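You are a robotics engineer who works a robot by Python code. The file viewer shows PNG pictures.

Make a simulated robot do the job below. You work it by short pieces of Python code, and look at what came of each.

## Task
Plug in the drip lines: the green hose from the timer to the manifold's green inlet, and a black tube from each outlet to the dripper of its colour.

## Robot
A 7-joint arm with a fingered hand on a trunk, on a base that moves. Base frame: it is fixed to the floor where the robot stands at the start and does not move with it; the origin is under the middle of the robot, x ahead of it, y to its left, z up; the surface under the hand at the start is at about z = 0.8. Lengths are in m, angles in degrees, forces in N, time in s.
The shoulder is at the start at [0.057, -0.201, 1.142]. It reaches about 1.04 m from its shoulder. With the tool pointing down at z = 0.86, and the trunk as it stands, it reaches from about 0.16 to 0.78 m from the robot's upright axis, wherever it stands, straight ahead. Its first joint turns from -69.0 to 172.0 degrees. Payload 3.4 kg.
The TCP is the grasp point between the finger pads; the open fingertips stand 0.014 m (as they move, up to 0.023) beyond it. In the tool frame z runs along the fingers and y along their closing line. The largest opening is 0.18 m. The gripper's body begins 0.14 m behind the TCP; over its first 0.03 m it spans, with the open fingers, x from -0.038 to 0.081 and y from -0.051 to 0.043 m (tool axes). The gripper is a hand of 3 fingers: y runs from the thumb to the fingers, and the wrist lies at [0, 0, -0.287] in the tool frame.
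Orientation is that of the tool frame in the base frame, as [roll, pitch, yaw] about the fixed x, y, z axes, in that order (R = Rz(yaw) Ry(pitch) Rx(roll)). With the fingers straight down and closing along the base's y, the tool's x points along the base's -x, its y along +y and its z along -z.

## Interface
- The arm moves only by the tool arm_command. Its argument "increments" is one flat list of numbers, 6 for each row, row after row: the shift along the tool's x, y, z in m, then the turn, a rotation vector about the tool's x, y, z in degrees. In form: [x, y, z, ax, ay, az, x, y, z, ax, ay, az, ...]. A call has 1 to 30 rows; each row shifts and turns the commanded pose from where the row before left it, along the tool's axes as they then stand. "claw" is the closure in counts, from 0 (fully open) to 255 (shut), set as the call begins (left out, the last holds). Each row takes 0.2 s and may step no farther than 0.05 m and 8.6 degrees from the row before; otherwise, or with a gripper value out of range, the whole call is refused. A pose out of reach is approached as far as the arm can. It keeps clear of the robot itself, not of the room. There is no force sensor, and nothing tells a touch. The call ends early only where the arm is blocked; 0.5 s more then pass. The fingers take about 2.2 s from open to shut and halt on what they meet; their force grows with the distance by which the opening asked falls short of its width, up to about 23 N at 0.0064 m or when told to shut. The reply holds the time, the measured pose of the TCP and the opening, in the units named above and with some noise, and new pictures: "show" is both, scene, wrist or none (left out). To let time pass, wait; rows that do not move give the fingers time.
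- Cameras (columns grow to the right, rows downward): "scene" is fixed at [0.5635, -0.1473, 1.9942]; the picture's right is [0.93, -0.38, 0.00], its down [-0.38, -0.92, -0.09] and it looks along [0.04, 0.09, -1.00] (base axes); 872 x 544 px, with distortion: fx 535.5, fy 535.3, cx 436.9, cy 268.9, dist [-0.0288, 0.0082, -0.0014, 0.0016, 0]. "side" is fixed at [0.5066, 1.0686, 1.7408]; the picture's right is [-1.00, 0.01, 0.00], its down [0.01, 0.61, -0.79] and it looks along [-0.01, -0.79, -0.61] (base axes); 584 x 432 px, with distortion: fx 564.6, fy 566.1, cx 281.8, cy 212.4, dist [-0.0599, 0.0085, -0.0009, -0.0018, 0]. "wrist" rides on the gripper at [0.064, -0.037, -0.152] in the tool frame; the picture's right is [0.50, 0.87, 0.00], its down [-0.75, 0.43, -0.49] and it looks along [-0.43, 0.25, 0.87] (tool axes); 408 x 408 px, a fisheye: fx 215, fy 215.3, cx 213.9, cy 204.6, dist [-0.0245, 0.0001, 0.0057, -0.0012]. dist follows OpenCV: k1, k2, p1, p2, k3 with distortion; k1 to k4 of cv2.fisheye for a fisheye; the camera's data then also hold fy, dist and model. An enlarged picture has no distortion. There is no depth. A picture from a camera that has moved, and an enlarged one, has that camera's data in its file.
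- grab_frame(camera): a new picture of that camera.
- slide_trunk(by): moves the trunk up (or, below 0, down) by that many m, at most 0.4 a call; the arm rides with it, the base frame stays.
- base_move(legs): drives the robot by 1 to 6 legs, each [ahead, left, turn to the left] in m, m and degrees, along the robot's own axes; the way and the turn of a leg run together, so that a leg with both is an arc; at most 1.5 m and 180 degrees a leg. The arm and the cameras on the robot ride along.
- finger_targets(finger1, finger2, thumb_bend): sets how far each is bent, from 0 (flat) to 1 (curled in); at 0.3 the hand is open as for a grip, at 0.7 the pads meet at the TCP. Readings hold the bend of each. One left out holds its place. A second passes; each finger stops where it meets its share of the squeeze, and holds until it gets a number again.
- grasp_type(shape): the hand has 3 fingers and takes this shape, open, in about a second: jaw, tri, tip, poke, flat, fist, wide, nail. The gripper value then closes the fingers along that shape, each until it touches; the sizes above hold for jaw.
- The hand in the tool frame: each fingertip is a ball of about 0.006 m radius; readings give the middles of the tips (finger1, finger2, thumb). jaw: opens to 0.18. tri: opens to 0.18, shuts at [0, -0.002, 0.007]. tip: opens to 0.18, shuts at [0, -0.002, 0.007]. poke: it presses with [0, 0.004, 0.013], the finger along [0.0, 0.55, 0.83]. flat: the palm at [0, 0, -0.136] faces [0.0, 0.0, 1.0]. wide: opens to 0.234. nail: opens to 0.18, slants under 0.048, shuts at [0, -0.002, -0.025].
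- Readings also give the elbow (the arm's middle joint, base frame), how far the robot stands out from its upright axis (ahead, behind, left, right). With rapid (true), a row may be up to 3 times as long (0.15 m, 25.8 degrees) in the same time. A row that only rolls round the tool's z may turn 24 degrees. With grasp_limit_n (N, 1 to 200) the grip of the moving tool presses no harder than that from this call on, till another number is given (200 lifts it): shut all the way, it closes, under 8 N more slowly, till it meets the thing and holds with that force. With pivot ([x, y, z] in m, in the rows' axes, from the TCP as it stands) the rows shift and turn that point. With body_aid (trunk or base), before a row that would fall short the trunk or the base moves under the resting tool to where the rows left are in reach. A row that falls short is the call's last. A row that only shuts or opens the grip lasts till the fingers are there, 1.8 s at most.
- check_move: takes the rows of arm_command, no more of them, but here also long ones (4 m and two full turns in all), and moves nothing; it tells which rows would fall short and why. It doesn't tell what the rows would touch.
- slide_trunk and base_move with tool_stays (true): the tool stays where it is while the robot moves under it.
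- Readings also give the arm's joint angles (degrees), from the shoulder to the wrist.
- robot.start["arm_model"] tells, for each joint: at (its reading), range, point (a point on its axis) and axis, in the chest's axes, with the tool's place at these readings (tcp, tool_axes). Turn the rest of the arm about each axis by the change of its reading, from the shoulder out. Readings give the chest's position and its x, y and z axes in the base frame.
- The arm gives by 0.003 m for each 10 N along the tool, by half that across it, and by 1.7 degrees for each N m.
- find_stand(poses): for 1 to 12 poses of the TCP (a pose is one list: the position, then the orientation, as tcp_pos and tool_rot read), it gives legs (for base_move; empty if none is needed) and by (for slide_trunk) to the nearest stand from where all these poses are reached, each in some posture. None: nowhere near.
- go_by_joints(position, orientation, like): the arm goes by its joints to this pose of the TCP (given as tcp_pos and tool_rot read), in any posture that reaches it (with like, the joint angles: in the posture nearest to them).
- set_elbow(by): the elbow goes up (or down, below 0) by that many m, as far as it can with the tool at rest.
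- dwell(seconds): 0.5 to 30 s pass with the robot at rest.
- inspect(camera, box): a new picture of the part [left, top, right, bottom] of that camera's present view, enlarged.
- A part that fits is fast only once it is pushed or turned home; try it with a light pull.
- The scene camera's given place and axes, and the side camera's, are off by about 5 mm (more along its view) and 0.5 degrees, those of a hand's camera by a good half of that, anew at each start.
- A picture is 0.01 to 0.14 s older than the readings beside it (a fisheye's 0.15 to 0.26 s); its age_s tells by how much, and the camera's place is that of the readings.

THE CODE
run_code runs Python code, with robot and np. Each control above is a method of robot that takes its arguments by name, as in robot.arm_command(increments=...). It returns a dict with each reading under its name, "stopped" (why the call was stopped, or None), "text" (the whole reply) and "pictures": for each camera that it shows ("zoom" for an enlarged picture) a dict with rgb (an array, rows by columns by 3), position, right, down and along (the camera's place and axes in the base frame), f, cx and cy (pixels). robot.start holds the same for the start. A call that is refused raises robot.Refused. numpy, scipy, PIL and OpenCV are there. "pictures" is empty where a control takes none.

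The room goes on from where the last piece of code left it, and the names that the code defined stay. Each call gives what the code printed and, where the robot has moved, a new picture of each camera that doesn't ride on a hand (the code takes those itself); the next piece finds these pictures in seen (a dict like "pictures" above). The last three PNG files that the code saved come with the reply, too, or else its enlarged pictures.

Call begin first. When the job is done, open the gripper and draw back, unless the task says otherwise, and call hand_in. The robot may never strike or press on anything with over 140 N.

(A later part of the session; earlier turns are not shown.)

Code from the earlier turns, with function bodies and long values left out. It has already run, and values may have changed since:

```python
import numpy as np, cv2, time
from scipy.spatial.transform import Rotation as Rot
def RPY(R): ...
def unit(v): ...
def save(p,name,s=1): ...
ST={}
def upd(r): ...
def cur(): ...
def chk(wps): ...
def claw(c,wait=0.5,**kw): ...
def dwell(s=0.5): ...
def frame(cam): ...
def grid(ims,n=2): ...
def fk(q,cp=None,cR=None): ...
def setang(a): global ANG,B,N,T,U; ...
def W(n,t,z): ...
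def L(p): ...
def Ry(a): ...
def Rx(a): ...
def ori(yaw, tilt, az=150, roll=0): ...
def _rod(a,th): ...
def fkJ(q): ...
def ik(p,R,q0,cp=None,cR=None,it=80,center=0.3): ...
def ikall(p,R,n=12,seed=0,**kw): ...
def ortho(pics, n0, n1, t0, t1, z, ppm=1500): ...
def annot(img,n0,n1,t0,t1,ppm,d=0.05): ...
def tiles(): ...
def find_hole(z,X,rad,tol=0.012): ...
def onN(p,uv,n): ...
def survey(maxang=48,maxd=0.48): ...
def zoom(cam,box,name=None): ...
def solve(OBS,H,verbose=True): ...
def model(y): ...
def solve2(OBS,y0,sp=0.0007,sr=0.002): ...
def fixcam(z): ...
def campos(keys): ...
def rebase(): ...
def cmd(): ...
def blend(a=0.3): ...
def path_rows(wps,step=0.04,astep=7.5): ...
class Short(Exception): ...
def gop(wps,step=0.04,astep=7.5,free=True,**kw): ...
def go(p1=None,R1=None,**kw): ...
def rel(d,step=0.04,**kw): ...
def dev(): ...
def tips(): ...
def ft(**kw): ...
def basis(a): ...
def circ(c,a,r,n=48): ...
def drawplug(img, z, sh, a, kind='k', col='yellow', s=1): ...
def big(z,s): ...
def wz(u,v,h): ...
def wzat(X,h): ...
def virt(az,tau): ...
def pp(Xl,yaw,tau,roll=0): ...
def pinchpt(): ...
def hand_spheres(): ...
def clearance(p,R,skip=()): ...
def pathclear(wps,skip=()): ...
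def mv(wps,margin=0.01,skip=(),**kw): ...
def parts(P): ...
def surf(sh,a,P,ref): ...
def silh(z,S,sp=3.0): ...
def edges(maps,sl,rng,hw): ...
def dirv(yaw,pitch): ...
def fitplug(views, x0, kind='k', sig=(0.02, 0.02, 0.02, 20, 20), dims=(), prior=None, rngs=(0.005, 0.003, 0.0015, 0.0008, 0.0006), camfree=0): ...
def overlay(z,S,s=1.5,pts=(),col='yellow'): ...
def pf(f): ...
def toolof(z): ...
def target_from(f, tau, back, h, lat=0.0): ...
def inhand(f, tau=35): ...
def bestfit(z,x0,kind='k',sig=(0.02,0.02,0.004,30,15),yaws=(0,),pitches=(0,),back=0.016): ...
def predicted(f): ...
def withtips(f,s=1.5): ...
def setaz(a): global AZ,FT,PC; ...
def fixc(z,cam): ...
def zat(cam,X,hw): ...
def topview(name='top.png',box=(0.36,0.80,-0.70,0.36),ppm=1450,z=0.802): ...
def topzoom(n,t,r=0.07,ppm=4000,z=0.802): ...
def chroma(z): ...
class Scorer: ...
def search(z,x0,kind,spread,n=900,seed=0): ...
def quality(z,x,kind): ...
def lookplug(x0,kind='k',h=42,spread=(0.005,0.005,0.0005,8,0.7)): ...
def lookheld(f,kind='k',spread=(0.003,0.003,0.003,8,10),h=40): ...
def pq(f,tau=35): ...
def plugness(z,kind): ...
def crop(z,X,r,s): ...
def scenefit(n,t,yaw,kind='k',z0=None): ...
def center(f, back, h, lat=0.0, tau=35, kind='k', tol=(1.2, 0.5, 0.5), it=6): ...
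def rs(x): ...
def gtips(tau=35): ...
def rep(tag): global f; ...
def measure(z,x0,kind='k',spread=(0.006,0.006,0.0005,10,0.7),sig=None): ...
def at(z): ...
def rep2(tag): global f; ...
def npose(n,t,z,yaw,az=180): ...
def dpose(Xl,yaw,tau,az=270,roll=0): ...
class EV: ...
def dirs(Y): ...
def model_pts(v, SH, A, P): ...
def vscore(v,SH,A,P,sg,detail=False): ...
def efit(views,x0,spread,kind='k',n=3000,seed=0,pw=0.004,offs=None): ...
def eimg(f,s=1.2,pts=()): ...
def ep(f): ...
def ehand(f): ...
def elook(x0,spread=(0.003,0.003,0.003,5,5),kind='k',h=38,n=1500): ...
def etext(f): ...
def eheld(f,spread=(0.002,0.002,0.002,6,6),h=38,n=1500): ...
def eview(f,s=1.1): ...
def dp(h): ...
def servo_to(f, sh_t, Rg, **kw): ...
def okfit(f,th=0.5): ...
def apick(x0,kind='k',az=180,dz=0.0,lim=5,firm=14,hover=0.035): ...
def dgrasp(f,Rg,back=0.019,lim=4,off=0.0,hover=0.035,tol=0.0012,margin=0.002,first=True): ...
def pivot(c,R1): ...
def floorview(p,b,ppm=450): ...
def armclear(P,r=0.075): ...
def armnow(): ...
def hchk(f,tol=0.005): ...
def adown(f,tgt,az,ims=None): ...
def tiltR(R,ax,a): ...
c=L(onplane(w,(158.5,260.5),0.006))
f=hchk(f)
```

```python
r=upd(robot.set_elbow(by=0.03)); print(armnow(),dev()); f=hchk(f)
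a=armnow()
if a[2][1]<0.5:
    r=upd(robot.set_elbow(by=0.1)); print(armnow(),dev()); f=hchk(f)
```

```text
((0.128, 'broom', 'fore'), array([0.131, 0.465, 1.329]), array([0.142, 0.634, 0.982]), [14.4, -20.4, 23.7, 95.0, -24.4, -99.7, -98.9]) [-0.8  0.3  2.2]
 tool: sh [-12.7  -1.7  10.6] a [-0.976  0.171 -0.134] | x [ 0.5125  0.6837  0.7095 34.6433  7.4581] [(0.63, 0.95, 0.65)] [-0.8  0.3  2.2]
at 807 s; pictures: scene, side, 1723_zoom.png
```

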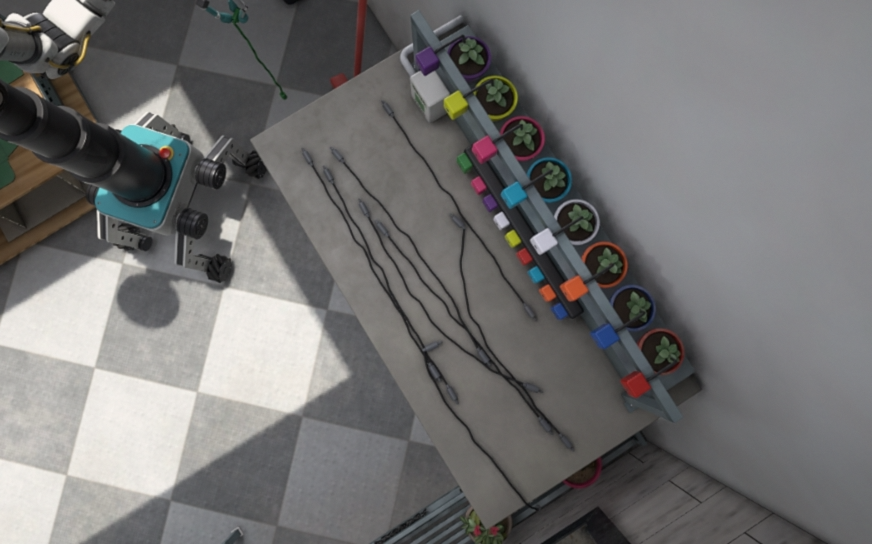

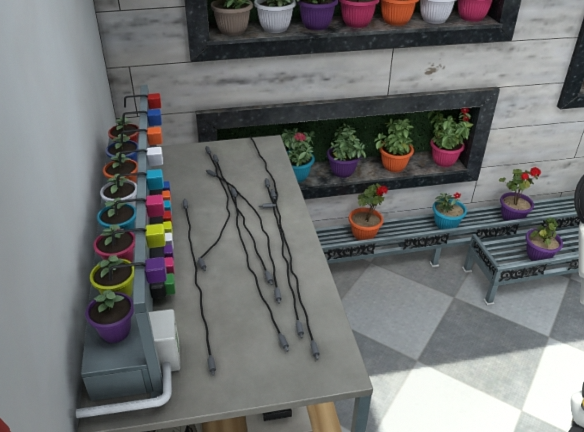

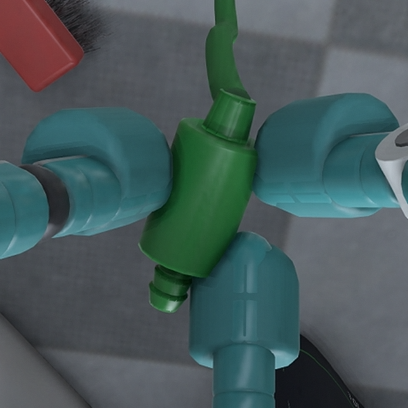

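```python
def swivel():
    p,R,P=fk(ST['joint angles']); s,e,w_=P[1],P[3],P[5]; u=unit(w_-s); d=unit(-U+u*u[2]); rgt=np.cross(d,u)*-1; v=e-s
    return round(float(np.degrees(np.arctan2(v@np.cross(u,d)*-1,v@d))),1)
print(swivel())
r=upd(robot.set_elbow(by=-0.06)); print(armnow(),swivel())
mv((W(0.46,0.76,0.66),ori(45,0,180)),step=0.015,astep=3); print(armnow(),swivel()); f=hchk(f)
```

```text
-32.5
((0.128, 'broom', 'fore'), array([0.131, 0.464, 1.328]), array([0.164, 0.554, 0.954]), [8.0, -7.6, 8.1, 97.9, -9.2, -104.5, -84.0]) -13.3
((0.185, 'broom', 'fore'), array([0.133, 0.464, 1.327]), array([0.159, 0.557, 0.953]), [7.5, -7.7, -3.3, 86.8, -7.1, -94.4, -91.1]) -12.6
 tool: sh [-13.1  -1.6  11.3] a [-0.977  0.172 -0.13 ] | x [ 0.4687  0.7696  0.6472 54.7688  7.341 ] [(0.64, 0.95, 0.65)] [-1.6  0.1  1.4]
at 812 s; pictures: scene, side, 1729_zoom.png
```

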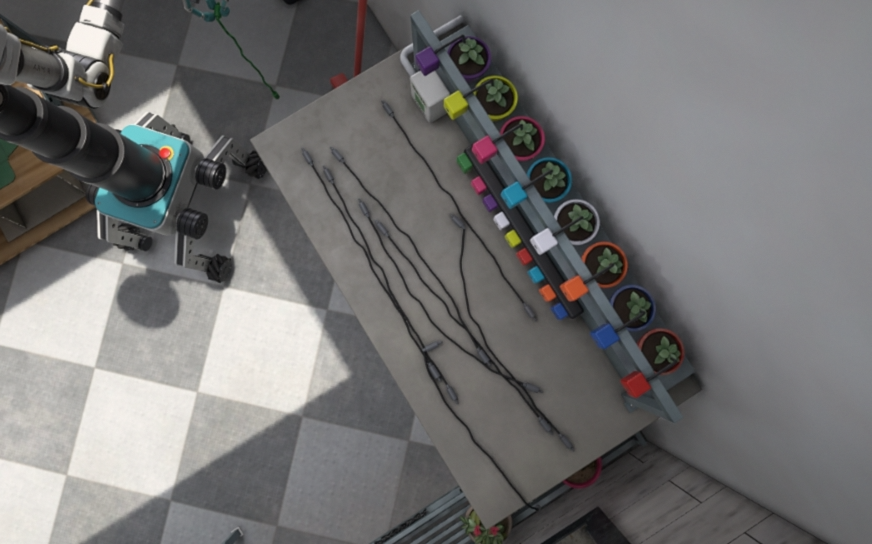

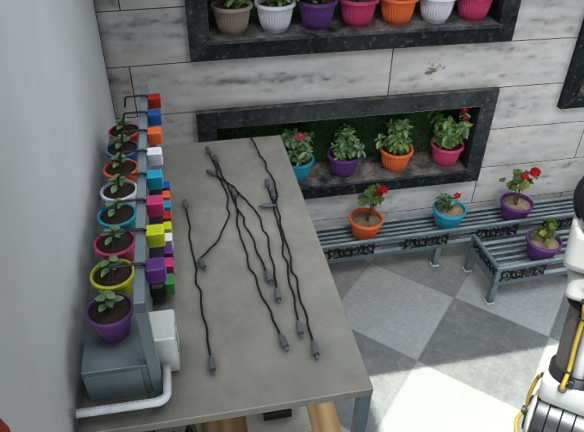

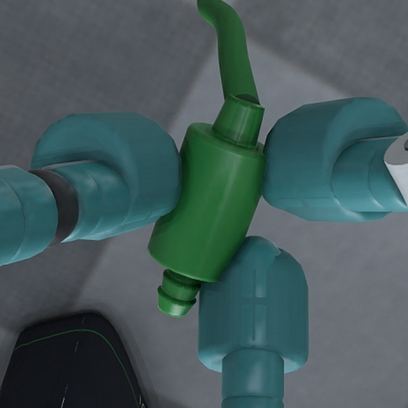

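```python
def swv(P):
    s,e,w_=P[1],P[3],P[5]; u=unit(w_-s); d=unit(-U+u*u[2]); v=e-s
    return round(float(np.degrees(np.arctan2(v@np.cross(u,d)*-1,v@d))),1)
def nullpath(q0,sign,n=40,dq=2.5):
    q=np.array(q0,float); p,R,P=fk(q); out=[]; prev=None
    for i in range(n):
        J=fkJ(q)[2]; v=np.linalg.svd(J)[2][-1]
        if prev is None:
            if (swv(fk(q+v*2)[2])-swv(fk(q)[2]))*sign<0: v=-v
        elif v@prev<0: v=-v
        prev=v; q,e,P=ik(p,R,q+v*dq,center=0,it=12); out.append((swv(P),q.copy(),e))
    return out
q0=np.array(ST['joint angles']); o=nullpath(q0,1)
for s,q,e in o[::5]:
    dv=max(np.linalg.norm(fk(q0+(q-q0)*a)[0]-fk(q0)[0]) for a in np.linspace(0,1,9)); print(s,q.round(),round(e,4),round(dv,4))
```

```text
-10.9 [  7.  -7.  -5.  87.  -6. -95. -90.] 0.0 0.0001
-2.3 [  7.  -1. -11.  88.   1. -95. -84.] 0.0 0.0021
6.4 [  7.   5. -17.  90.   7. -95. -78.] 0.0 0.0073
15.2 [  8.  11. -24.  91.  13. -94. -71.] 0.0 0.0157
24.0 [ 10.  17. -30.  92.  19. -92. -65.] 0.0 0.0276
32.8 [ 13.  22. -37.  93.  25. -90. -59.] 0.0 0.0429
41.4 [ 16.  27. -44.  94.  30. -87. -54.] 0.0 0.0619
49.8 [ 20.  31. -52.  95.  35. -84. -49.] 0.0 0.0844
at 812 s; pictures: none, as the robot has not moved
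```

```python
q=[x for x in o if x[0]>14][0][1]; p,R=cmd()
r=upd(robot.go_by_joints(position=list(p),orientation=list(RPY(R)),like=list(q))); rebase(); print(r['stopped'],armnow(),swivel()); f=hchk(f)
if swivel()>5:
    r=upd(robot.set_elbow(by=0.12)); print(armnow(),swivel()); f=hchk(f)
```

```text
None ((0.181, 'table', 'fore'), array([0.132, 0.463, 1.327]), array([0.233, 0.471, 0.954]), [8.3, 11.0, -23.7, 91.3, 13.3, -94.0, -71.1]) 15.2
 tool: sh [-13.1  -1.8  10.8] a [-0.975  0.174 -0.142] | x [ 0.4688  0.768   0.6491 54.9154  8.1962] [(0.64, 0.95, 0.63)] [0. 0. 0.]
((0.175, 'broom', 'fore'), array([0.134, 0.463, 1.327]), array([0.424, 0.415, 1.078]), [36.7, 40.2, -77.7, 97.0, 46.2, -72.2, -35.3]) 73.2
 tool: sh [-13.2  -1.6  10.3] a [-0.975  0.171 -0.145] | x [ 0.4688  0.7679  0.6496 54.7501  8.3804] [(0.63, 0.95, 0.63)] [-0.1  0.  -0.4]
at 820 s; pictures: scene, side, 1733_zoom.png, 1736_zoom.png
```

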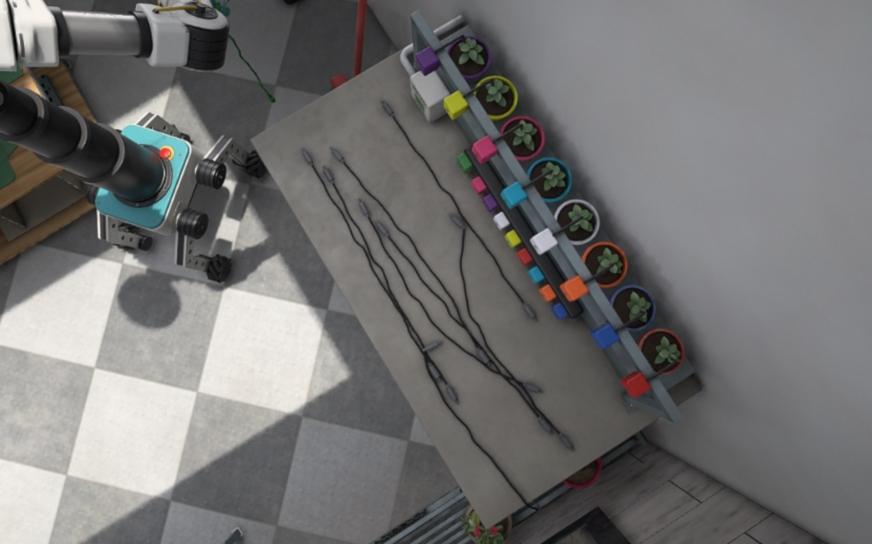

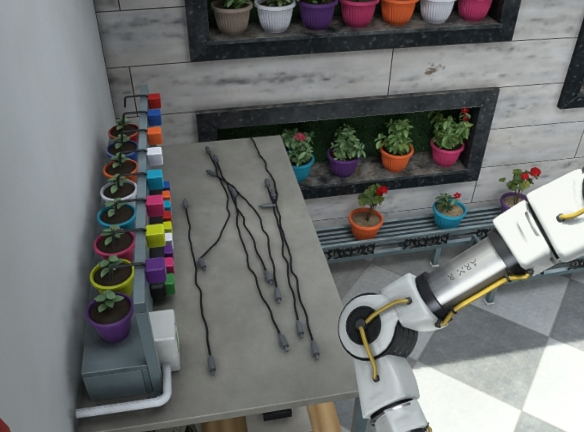

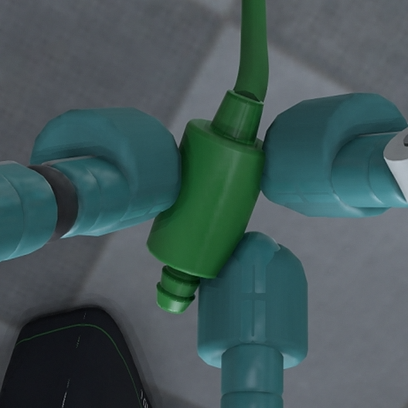

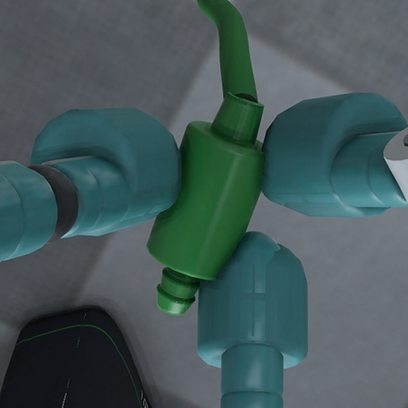

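```python
mv((W(0.50,0.66,0.95),ori(70,0,180)),step=0.015,astep=3); f=hchk(f); print(armnow())
r=upd(robot.slide_trunk(by=0.10)); rebase(); print(r['stopped'],L(cur()[0]),ST['trunk travel left (down, up)']); f=hchk(f)
print(chk([(W(0.52,0.58,1.37),ori(80,0,180)),(W(0.60,0.25,1.37),ori(80,0,180)),(W(0.60,0.0,1.37),ori(80,0,180))]))
```

```text
tool: sh [-13.9  -1.3  11.7] a [-0.974  0.177 -0.143] | x [ 0.5074  0.6729  0.9377 80.3925  8.1072] [(0.63, 0.95, 0.64)] [ 0.1  0.5 -0.8]
((0.128, 'broom', 'fore'), array([0.133, 0.462, 1.329]), array([0.468, 0.292, 1.237]), [54.5, 67.9, -65.6, 131.6, 74.1, -91.8, -59.5])
None [0.5001 0.663  1.0504] [-0.534, 0.008]
 tool: sh [-14.   -1.3  11.8] a [-0.973  0.175 -0.15 ] | x [ 0.5075  0.6735  1.0373 80.2918  8.4328] [(0.63, 0.94, 0.63)] [0. 0. 0.]
would fall short: row 2, 3 (row 2: joint 1, 6 at its end (1 is at the shoulder); short by 0.256 m and 0.0 degrees; another posture of the arm reaches the last pose; with body_aid the robot looks for a place from which the rows are in reach)
fingertips at the last pose, as now bent (base frame): [[0.584, 0.086, 1.361], [0.581, 0.105, 1.362], [0.608, 0.1, 1.362]]
at 832 s; pictures: scene, side, 1741_zoom.png, 1744_zoom.png
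```

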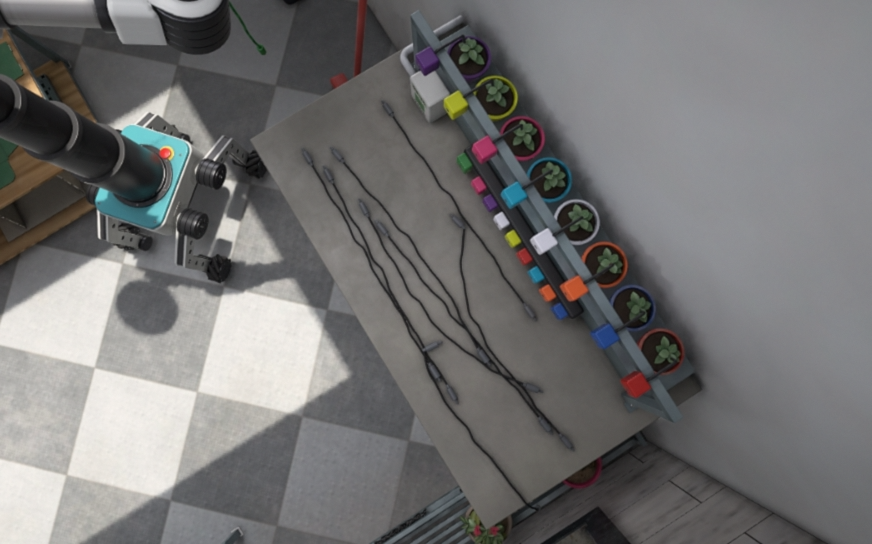

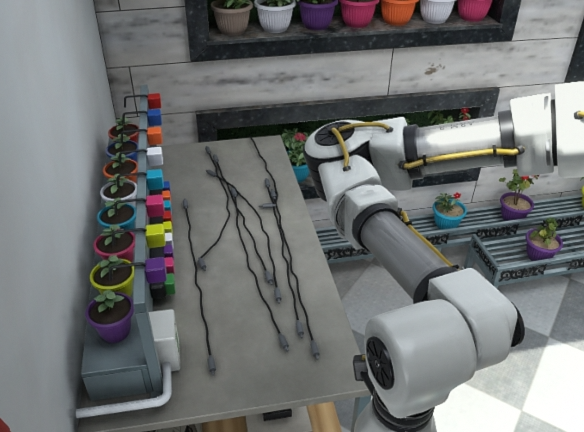

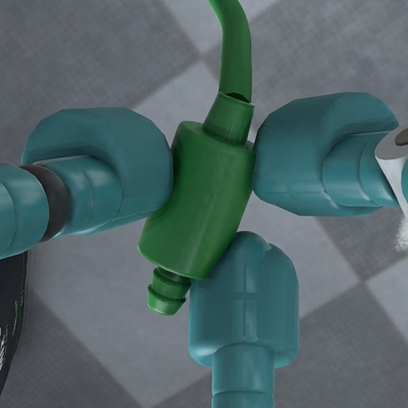

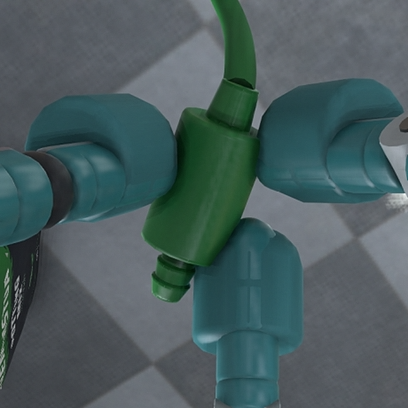

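```python
def lean(R,yawdir,a):
    ax=W(np.sin(np.radians(yawdir)),-np.cos(np.radians(yawdir)),0); return tiltR(R,ax,a)
Rv=ori(80,0,180)
up=[(W(0.56,0.58,1.36),lean(Rv,10,25)),(W(0.62,0.30,1.36),lean(Rv,-20,35)),(W(0.62,0.10,1.35),lean(Rv,-40,40))]
def nosedown(yawhand,tilt): return ori(yawhand,tilt,0)  # tool x forward/up -> nose (-x) back/down
dn=[(W(0.62,0.12,1.24),lean(Rv,-45,40)),(W(0.62,0.25,1.05),nosedown(-70,45)),(W(0.61,0.36,0.88),nosedown(-65,60)),(W(0.605,0.395,0.79),nosedown(-60,72))]
print(chk(up)); print(chk(up+dn)); print(pathclear(up+dn))
for p_,R_ in up+dn: print(L(R_@f['a_t']).round(2) if 'a_t' in f else f.keys(), L(R_[:,2]).round(2))
topview('top.png',box=(0.36,0.8,-0.3,0.45))
```

```text
every row is in reach
fingertips at the last pose, as now bent (base frame): [[0.592, 0.185, 1.344], [0.59, 0.203, 1.337], [0.612, 0.201, 1.353]]
every row is in reach
fingertips at the last pose, as now bent (base frame): [[0.535, 0.477, 0.801], [0.527, 0.48, 0.783], [0.549, 0.496, 0.788]]
(0.0315, 'table', (-0.014, 0.016, 0.006))
[-0.08  0.97  0.21] [ 0.42  0.07 -0.91]
[-0.03  1.   -0.07] [ 0.54 -0.2  -0.82]
[ 0.04  0.95 -0.3 ] [ 0.49 -0.41 -0.77]
[ 0.04  0.94 -0.34] [ 0.45 -0.45 -0.77]
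[-0.44  0.69 -0.58] [ 0.24 -0.66 -0.71]
[-0.42  0.48 -0.77] [ 0.37 -0.78 -0.5 ]
[-0.37  0.3  -0.88] [ 0.48 -0.82 -0.31]
at 833 s; pictures: scene, side, top.png
```

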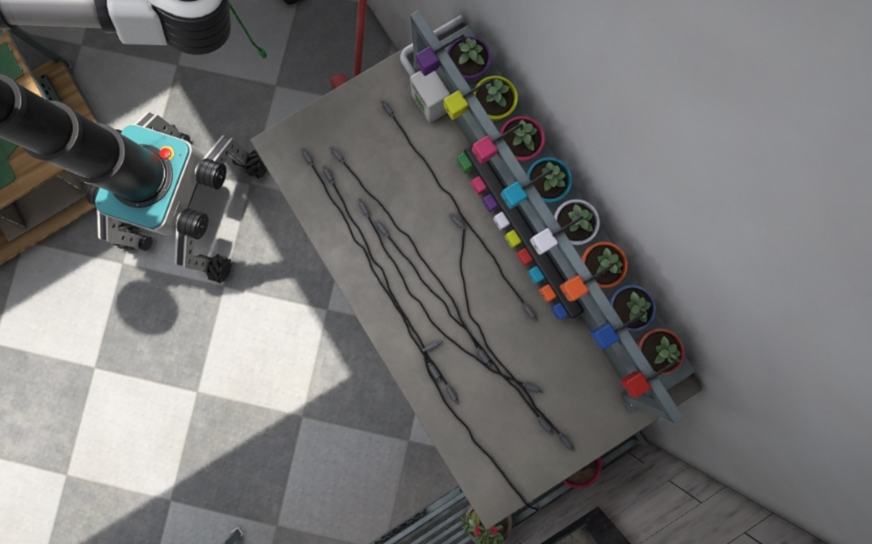

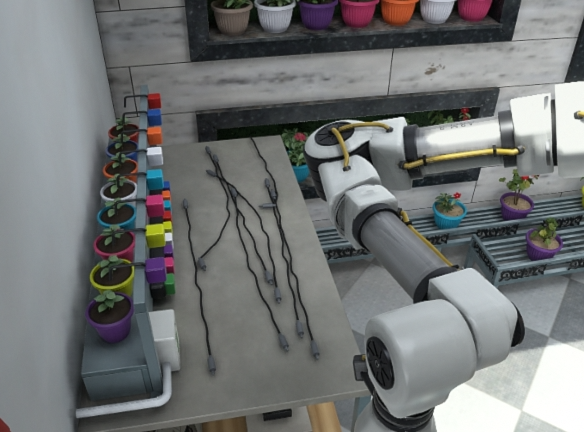

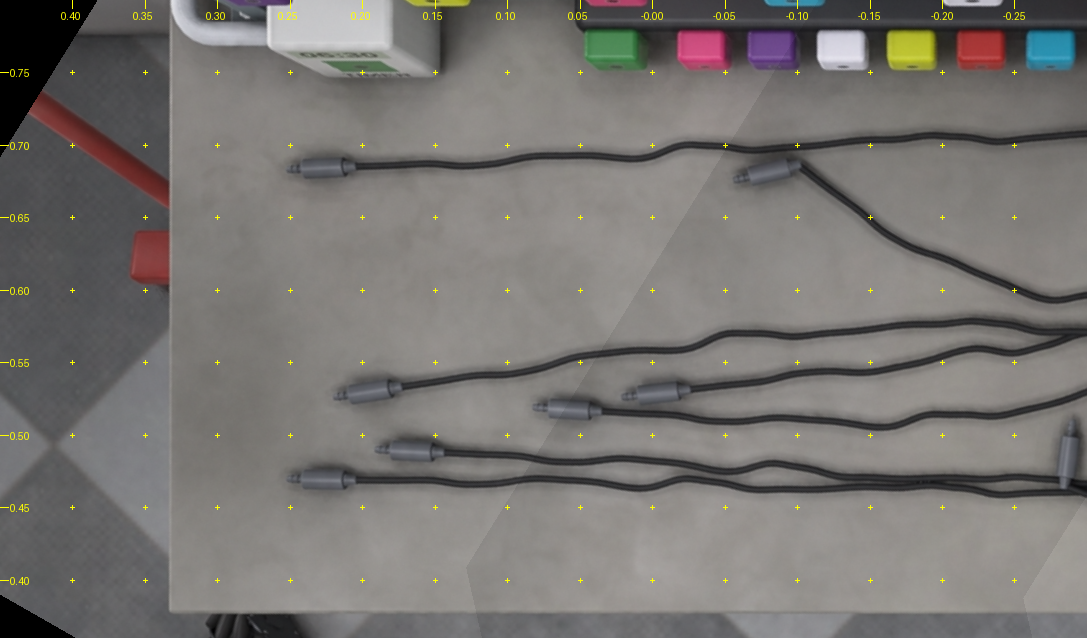

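```python
for wp in up:
    mv(wp,step=0.014,astep=2.5); f=hchk(f); print(armnow())
dwell(2)
zs=frame('side'); save(zs,'a.png',2)
```

```text
tool: sh [-13.8  -1.8  10.9] a [-0.965  0.165 -0.204] | x [ 0.5673  0.5897  1.3514 95.7656 14.9401] [(0.57, 0.91, 0.64)] [-0.4 -1.6  0.2]
((0.243, 'broom', 'fore'), array([0.133, 0.46 , 1.429]), array([0.452, 0.243, 1.424]), [73.7, 77.6, -36.1, 141.6, 91.2, -116.9, -73.6])
 tool: sh [-13.9  -1.8  10.8] a [-0.965  0.16  -0.206] | x [ 0.6298  0.3082  1.35   92.6667 -0.9094] [(0.59, 0.94, 0.62)] [ 0.6 -1.7  0. ]
((0.293, 'broom', 'fore'), array([0.131, 0.458, 1.424]), array([0.224, 0.089, 1.488]), [74.3, 121.3, -53.0, 138.7, 78.1, -92.5, -111.8])
 tool: sh [-13.8  -2.   10.2] a [-0.963  0.145 -0.226] | x [  0.6285   0.105    1.3369  88.5033 -12.7534] [(0.57, 0.93, 0.61)] [-1.7 -3.1 -0.3]
((0.352, 'wall', 'fore'), array([0.132, 0.457, 1.428]), array([0.138, 0.078, 1.502]), [75.0, 135.0, -67.8, 127.9, 65.8, -82.6, -132.7])
at 854 s; pictures: scene, side, a.png
```

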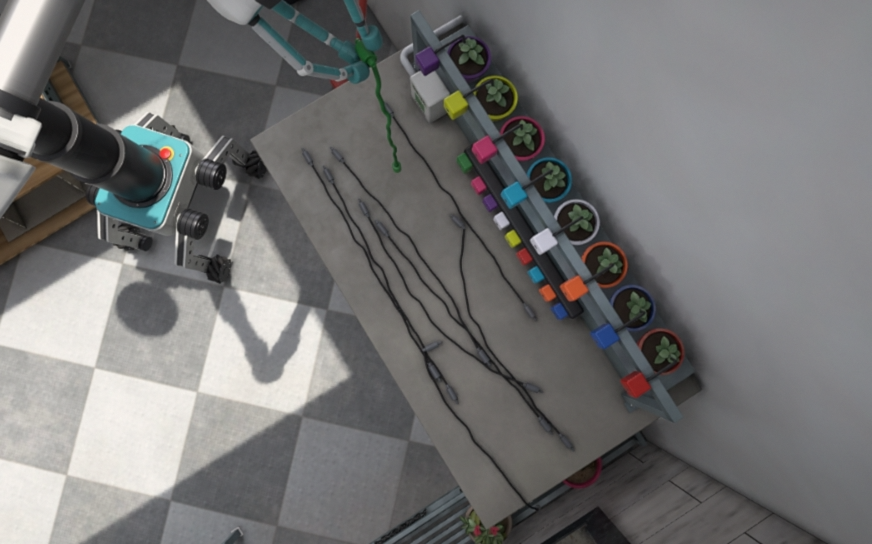

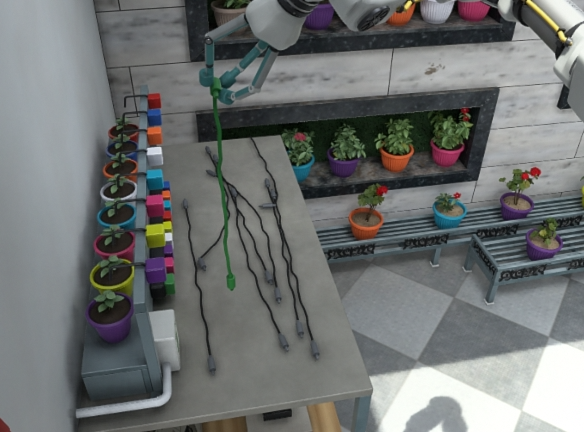

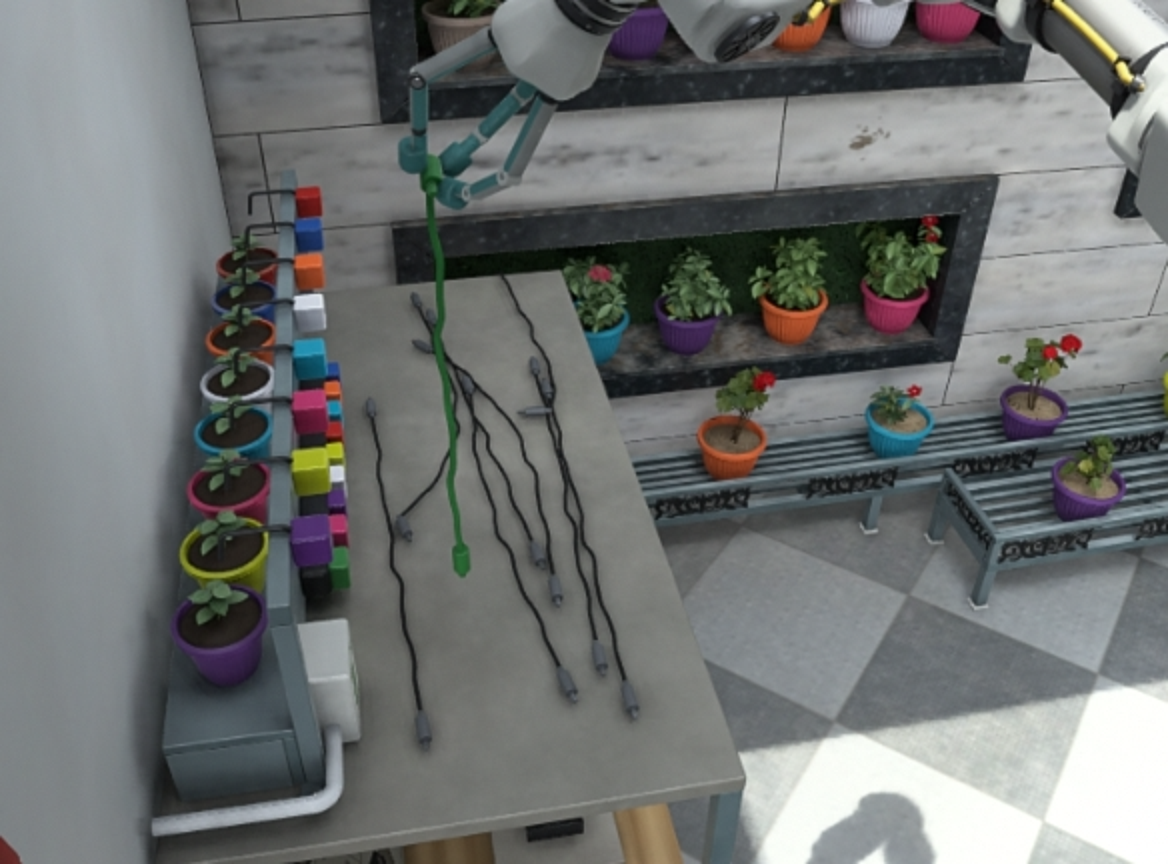

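```python
wps=[(W(0.63,-0.08,1.34),lean(Rv,-50,45)),(W(0.63,-0.07,1.305),lean(Rv,-50,45)),(W(0.625,0.06,1.265),lean(Rv,-50,42)),(W(0.62,0.22,1.14),nosedown(-75,40))]
print(chk(wps+dn[2:]))
mv(wps[0],step=0.012,astep=2.5); dwell(2); f=hchk(f); ims=[big(frame('side'),1.2)]
mv(wps[1:],step=0.012,astep=2.5); f=hchk(f); print(armnow()); ims.append(big(frame('side'),1.2))
save(grid(ims),'a.png')
```

```text
every row is in reach
fingertips at the last pose, as now bent (base frame): [[0.534, 0.477, 0.801], [0.526, 0.48, 0.783], [0.548, 0.496, 0.788]]
 tool: sh [-14.   -2.   10.9] a [-0.955  0.14  -0.26 ] | x [  0.639   -0.0766   1.3273  87.0634 -18.9926] [(0.55, 0.94, 0.53)] [-2.3 -1.2  0.7]
 tool: sh [-14.3  -2.1  11.5] a [-0.961  0.146 -0.234] | x [  0.6206   0.2245   1.1207 113.786  -26.1575] [(0.61, 0.91, 0.64)] [ 0.5 -0.8  0.9]
((0.127, 'broom', 'fore'), array([0.132, 0.458, 1.427]), array([0.334, 0.13 , 1.457]), [63.1, 104.5, -83.7, 126.4, 57.2, -101.4, -128.9])
at 869 s; pictures: scene, side, a.png
```

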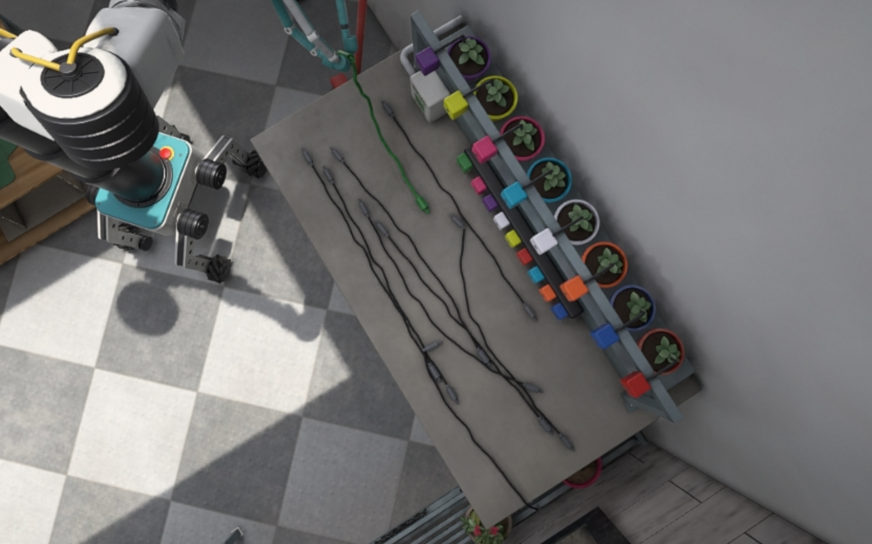

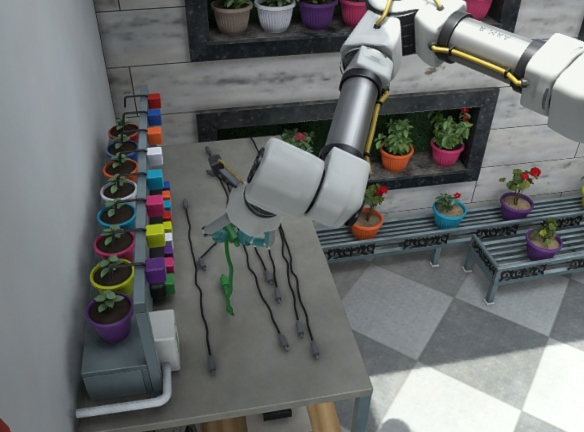

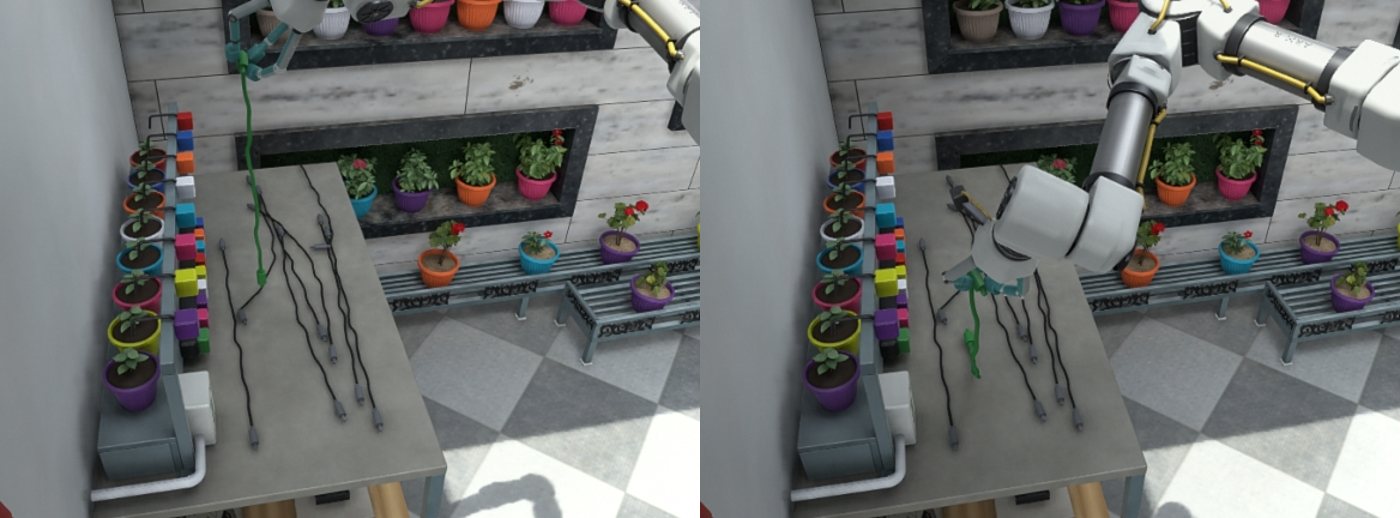

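```python
wps=[(W(0.615,0.36,0.98),nosedown(-68,52)),(W(0.61,0.43,0.83),nosedown(-62,68)),(W(0.605,0.41,0.785),nosedown(-60,75))]
for wp in wps:
    mv(wp,step=0.015,astep=3,free=False); print(armnow()); f=hchk(f)
save(frame('wrist'),'b.png',2); save(zat('scene',f['sh'],60),'a.png')
```

```text
((0.099, 'broom', 'fore'), array([0.133, 0.459, 1.427]), array([0.448, 0.256, 1.336]), [52.7, 73.2, -95.9, 116.0, 41.9, -109.0, -107.4])
 tool: sh [-14.1  -2.1  11.1] a [-0.959  0.143 -0.243] | x [  0.6168   0.3589   0.9606 122.237  -37.6133] [(0.59, 0.93, 0.62)] [-0.5 -3.3 -0.2]
((0.141, 'broom', 'fore'), array([0.132, 0.462, 1.427]), array([0.439, 0.409, 1.198]), [42.8, 42.8, -104.7, 80.4, 33.8, -109.2, -102.4])
 tool: sh [-13.9  -2.3  10.7] a [-0.961  0.145 -0.235] | x [  0.6155   0.4247   0.8106 131.7786 -53.6386] [(0.6, 0.92, 0.64)] [ 1.1 -1.8 -0.8]
((0.16, 'broom', 'fore'), array([0.132, 0.461, 1.429]), array([0.407, 0.444, 1.158]), [38.4, 34.2, -110.4, 63.9, 33.1, -105.2, -101.3])
 tool: sh [-14.   -2.2  11.2] a [-0.959  0.144 -0.245] | x [  0.6124   0.4038   0.7698 136.5465 -59.7719] [(0.59, 0.93, 0.62)] [ 2.1 -0.5  0.1]
at 877 s; pictures: scene, side, b.png, a.png
```

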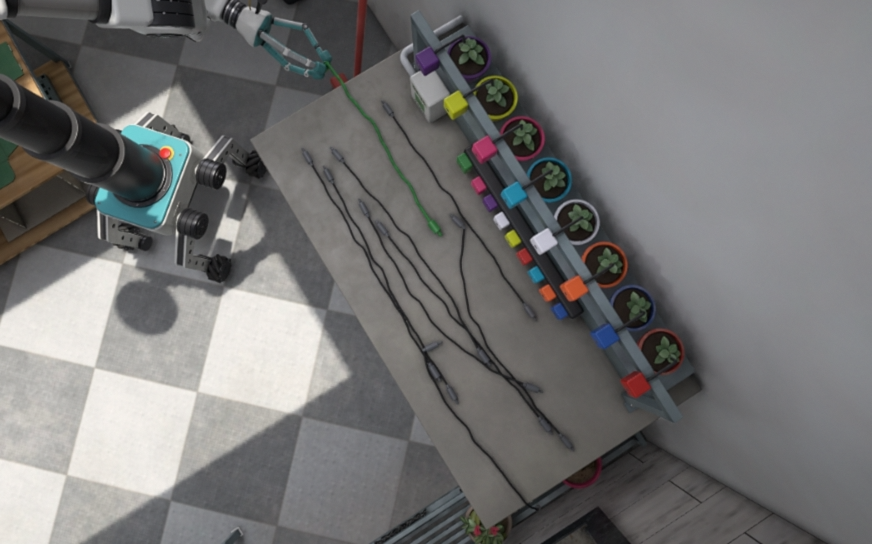

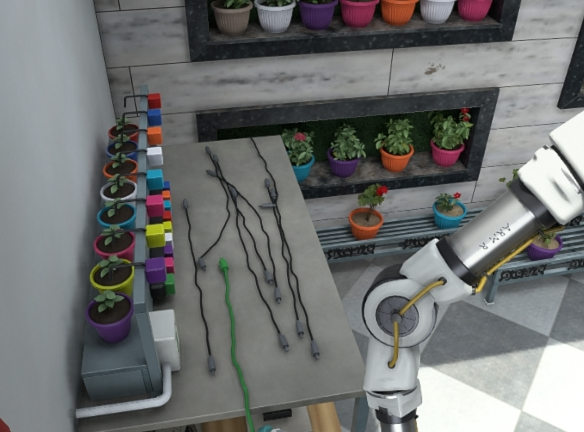

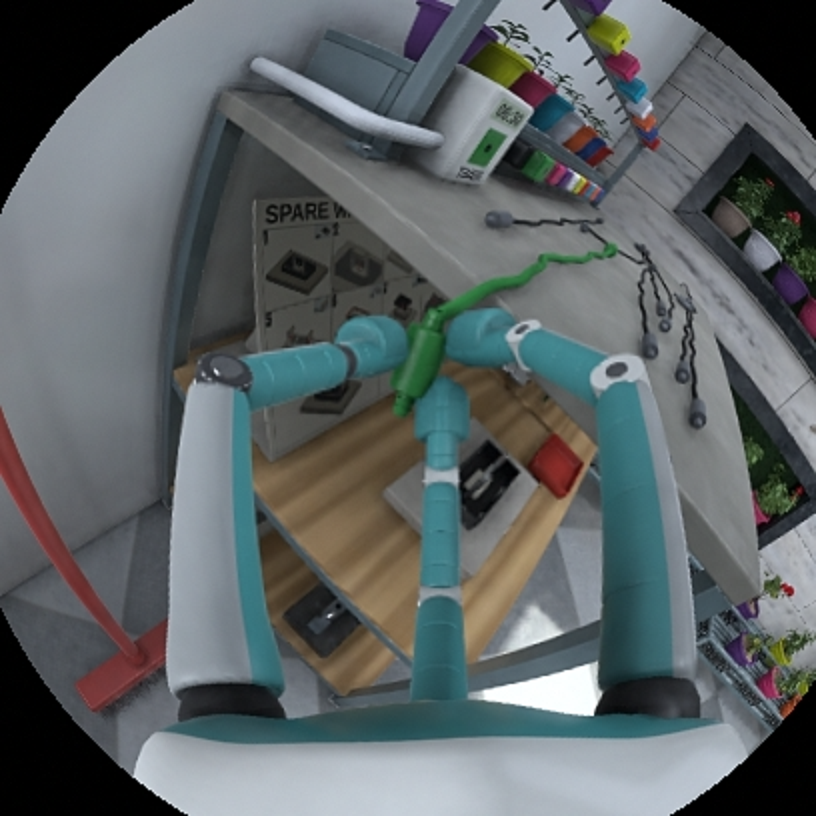

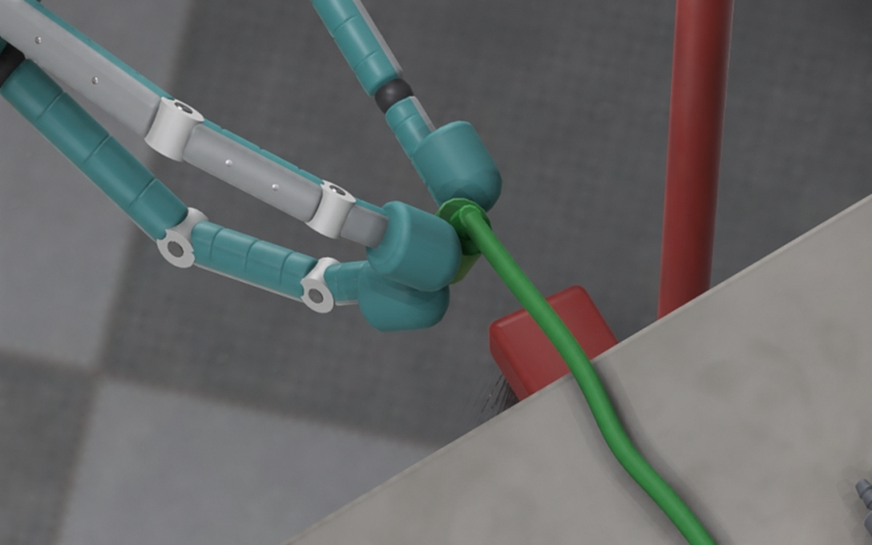

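```python
def rot_to(a,b):
    a=unit(a);b=unit(b);v=np.cross(a,b); return Rot.from_rotvec(unit(v)*np.arctan2(np.linalg.norm(v),a@b)).as_matrix()
sw=f['sh']-f['a']*0.0363; print(L(sw))
Q=rot_to(f['a'],W(0,0.36,-0.93)); p,R=cmd()
tgt_sw=W(L(sw)[0],0.388,0.790)
mv((tgt_sw+Q@(p-sw),Q@R),step=0.008,astep=2.5,free=False); f=hchk(f); print(armnow())
ft(finger1=0.62,finger2=0.62,thumb_bend=0.56); dwell(1)
f=elook(f['x'],(0.004,0.005,0.006,12,12),'g',h=48,n=3000); etext(f); save(eview(f,1.3),'a.png'); save(frame('wrist'),'b.png',2)
```

```text
[0.6257 0.3913 0.8012]
 tool: sh [-14.2  -2.1  11.8] a [-0.964  0.149 -0.22 ] | x [  0.6254   0.4007   0.754   89.6763 -69.6589] [(0.6, 0.92, 0.62)] [ 0.8 -2.   0.8]
((0.133, 'broom', 'fore'), array([0.132, 0.462, 1.427]), array([0.337, 0.551, 1.113]), [38.1, 12.5, -143.0, 26.4, 67.1, -92.8, -87.8])
 tool: sh [-18.4   4.3  26.8] a [-0.934  0.327  0.141] | x [  0.628    0.3871   0.7468 -90.6988 -86.8207] [(0.76, 1.0, 0.97)] [ 1.2 -2.1  1.3]
at 884 s; pictures: scene, side, a.png, b.png
```

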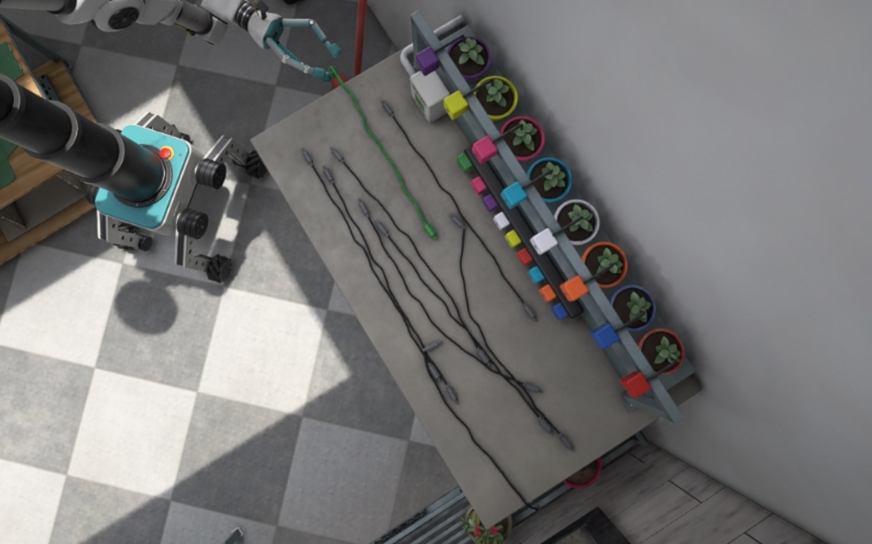

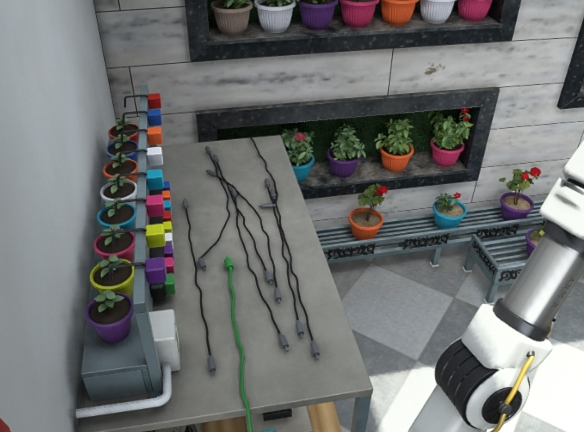

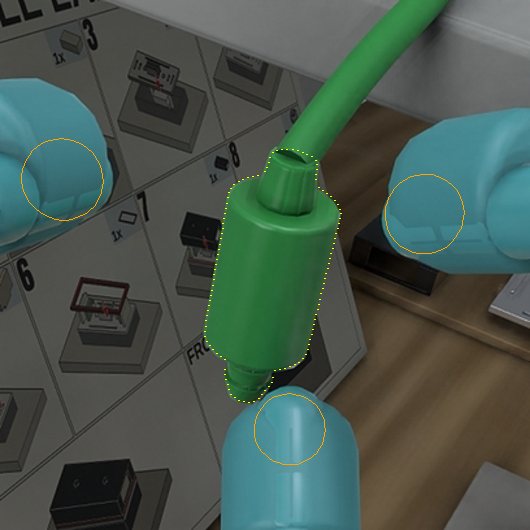

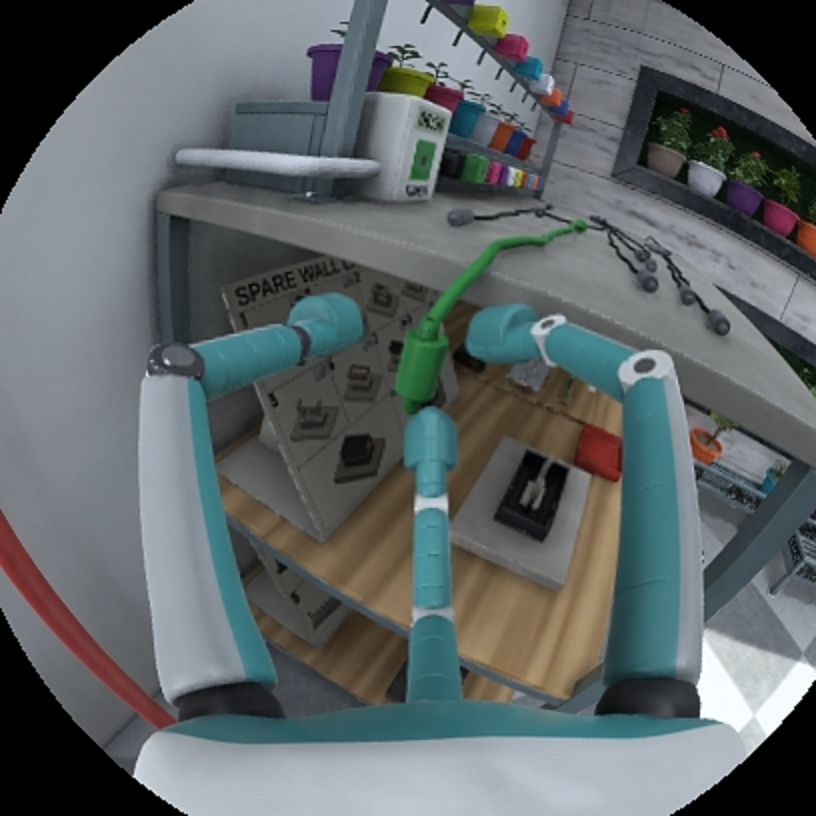

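```python
fg=dict(f)
p,R=cmd(); mv([(p-R[:,2]*0.06,R),(W(0.60,0.45,0.90),ori(-70,35,0))],step=0.02,free=False); print(armnow())
upd(robot.grasp_type(shape='jaw')); claw(190,grasp_limit_n=200); print(ST['fingertips'])
c=L(fg['sh']-fg['a']*0.015); print(c)
def seq(A,c=c):
    return [dpose(c+[0,0,0.09],90,-6,A),dpose(c,90,-6,A),dpose(c+[0,0.02,0.06],80,35,A),dpose((0.60,0.33,0.92),50,70,A),dpose((0.64,0.22,0.88),5,82,A),dpose((0.728,0.1855,0.8425),0,84,A)]
for A,mid in ((270,ori(130,0,180)),(30,ori(20,0,180))):
    s=[(W(0.6,0.42,0.9),mid)]+seq(A); print(A,chk(s),pathclear(s))
```

```text
OFF by [ 0.1265 52.0347]
time: 884.7
tcp_pos: [0.5077, 0.5491, 0.7737]
tool_rot: [-106.5, -71.3, -129.2]
width: 0.0391
shape: fingers
bend: [0.62, 0.62, 0.56]
fingertips: [[0.0219, 0.0117, 0.0074], [-0.0213, 0.0129, 0.0069], [-0.0005, -0.0386, 0.0071]]
joint angles: [36.5, 6.1, -145.9, 19.1, 71.4, -95.0, -90.8]
elbow: [0.1989, 0.6264, 1.1032]
out of reach, approached as far as the arm can: row 3 (row 3: joint 3 at its end (1 is at the shoulder); short by 0.01 m and 0.0 degrees)
joints allow a turn about the tool's z of: [260.0, -80.0]
trunk travel left (down, up): [-0.534, 0.008]
robot x, y, heading: [-0.1229, 0.597, 49.8]
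stands out: [0.495, 0.276, 0.269, 0.536]
chest position: [-0.114, 0.5959, 1.4278]
chest axes: [[0.6444, 0.7647, -0.002], [-0.7647, 0.6444, 0.003], [0.0036, -0.0004, 1.0]]
Traceback (most recent call last):
  File "code133", line 3, in <module>
    p,R=cmd(); mv([(p-R[:,2]*0.06,R),(W(0.60,0.45,0.90),ori(-70,35,0))],step=0.02,free=False); print(armnow())
               ~~^^^^^^^^^^^^^^^^^^^^^^^^^^^^^^^^^^^^^^^^^^^^^^^^^^^^^^^^^^^^^^^^^^^^^^^^^^^^
Short
at 885 s; pictures: scene, side
```

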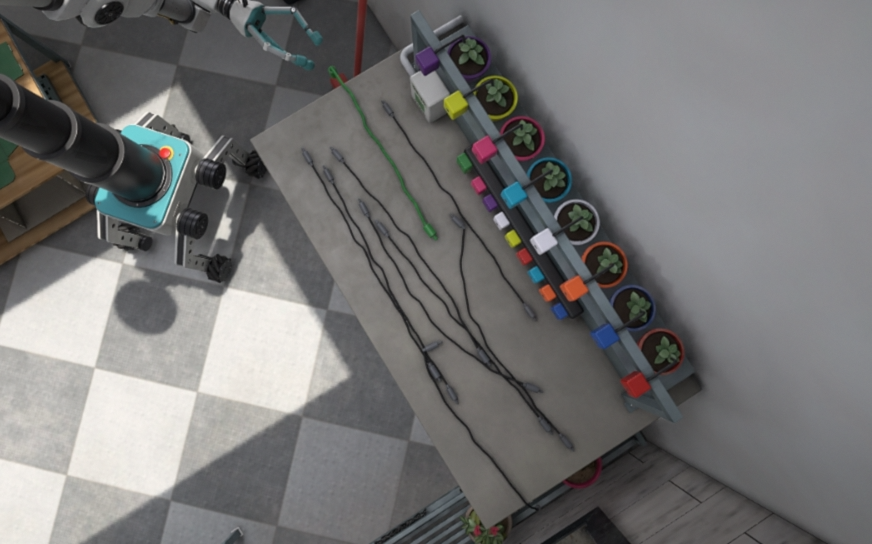

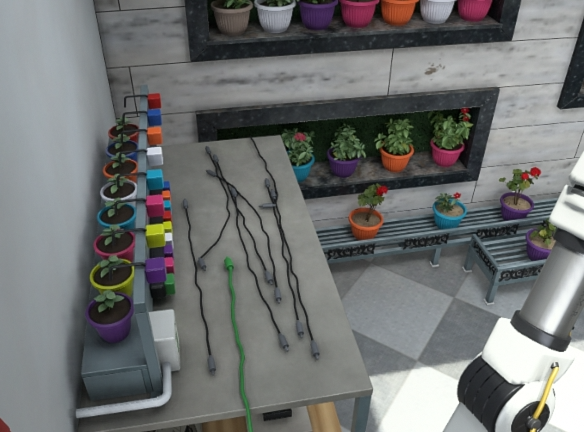

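```python
mv([(W(0.59,0.45,0.84),ori(-75,62,0)),(W(0.60,0.43,0.90),ori(-70,30,0))],step=0.025,free=False); print(armnow())
upd(robot.grasp_type(shape='jaw')); claw(190,grasp_limit_n=200); print(ST['fingertips'])
c=L(fg['sh']-fg['a']*0.015); print(c)
def seq(A,c=c):
    return [dpose(c+[0,0,0.09],90,-6,A),dpose(c,90,-6,A),dpose(c+[0,0.02,0.06],80,35,A),dpose((0.60,0.33,0.92),50,70,A),dpose((0.64,0.22,0.88),5,82,A),dpose((0.728,0.1855,0.8425),0,84,A)]
for A,mid in ((270,ori(130,0,180)),(30,ori(20,0,180))):
    s=[(W(0.6,0.42,0.9),mid)]+seq(A); print(A,chk(s),pathclear(s))
```

```text
((0.077, 'broom', 'fore'), array([0.134, 0.46 , 1.425]), array([0.47 , 0.279, 1.369]), [75.3, 71.2, -120.9, 113.7, 54.9, -82.0, -103.5])
[[0.0266, 0.0142, 0.0075], [-0.0252, 0.0142, 0.007], [-0.0001, -0.0292, 0.007]]
[0.628  0.3879 0.7617]
270 would fall short: row 2, 3, 4, 5, 6, 7 (row 2: joint 7 at its end (1 is at the shoulder); short by 0.035 m and 30.0 degrees; another posture of the arm reaches the last pose; with body_aid the robot looks for a place from which the rows are in reach)
fingertips at the last pose, as now bent (base frame): [[0.688, 0.278, 0.83], [0.679, 0.328, 0.83], [0.688, 0.305, 0.873]] (0.0038, 'timer', (-0.0, -0.04, 0.005))
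30 every row is in reach
fingertips at the last pose, as now bent (base frame): [[0.688, 0.305, 0.873], [0.687, 0.279, 0.83], [0.679, 0.328, 0.83]] (0.0032, 'timer', (0.036, 0.02, 0.006))
at 892 s; pictures: scene, side
```

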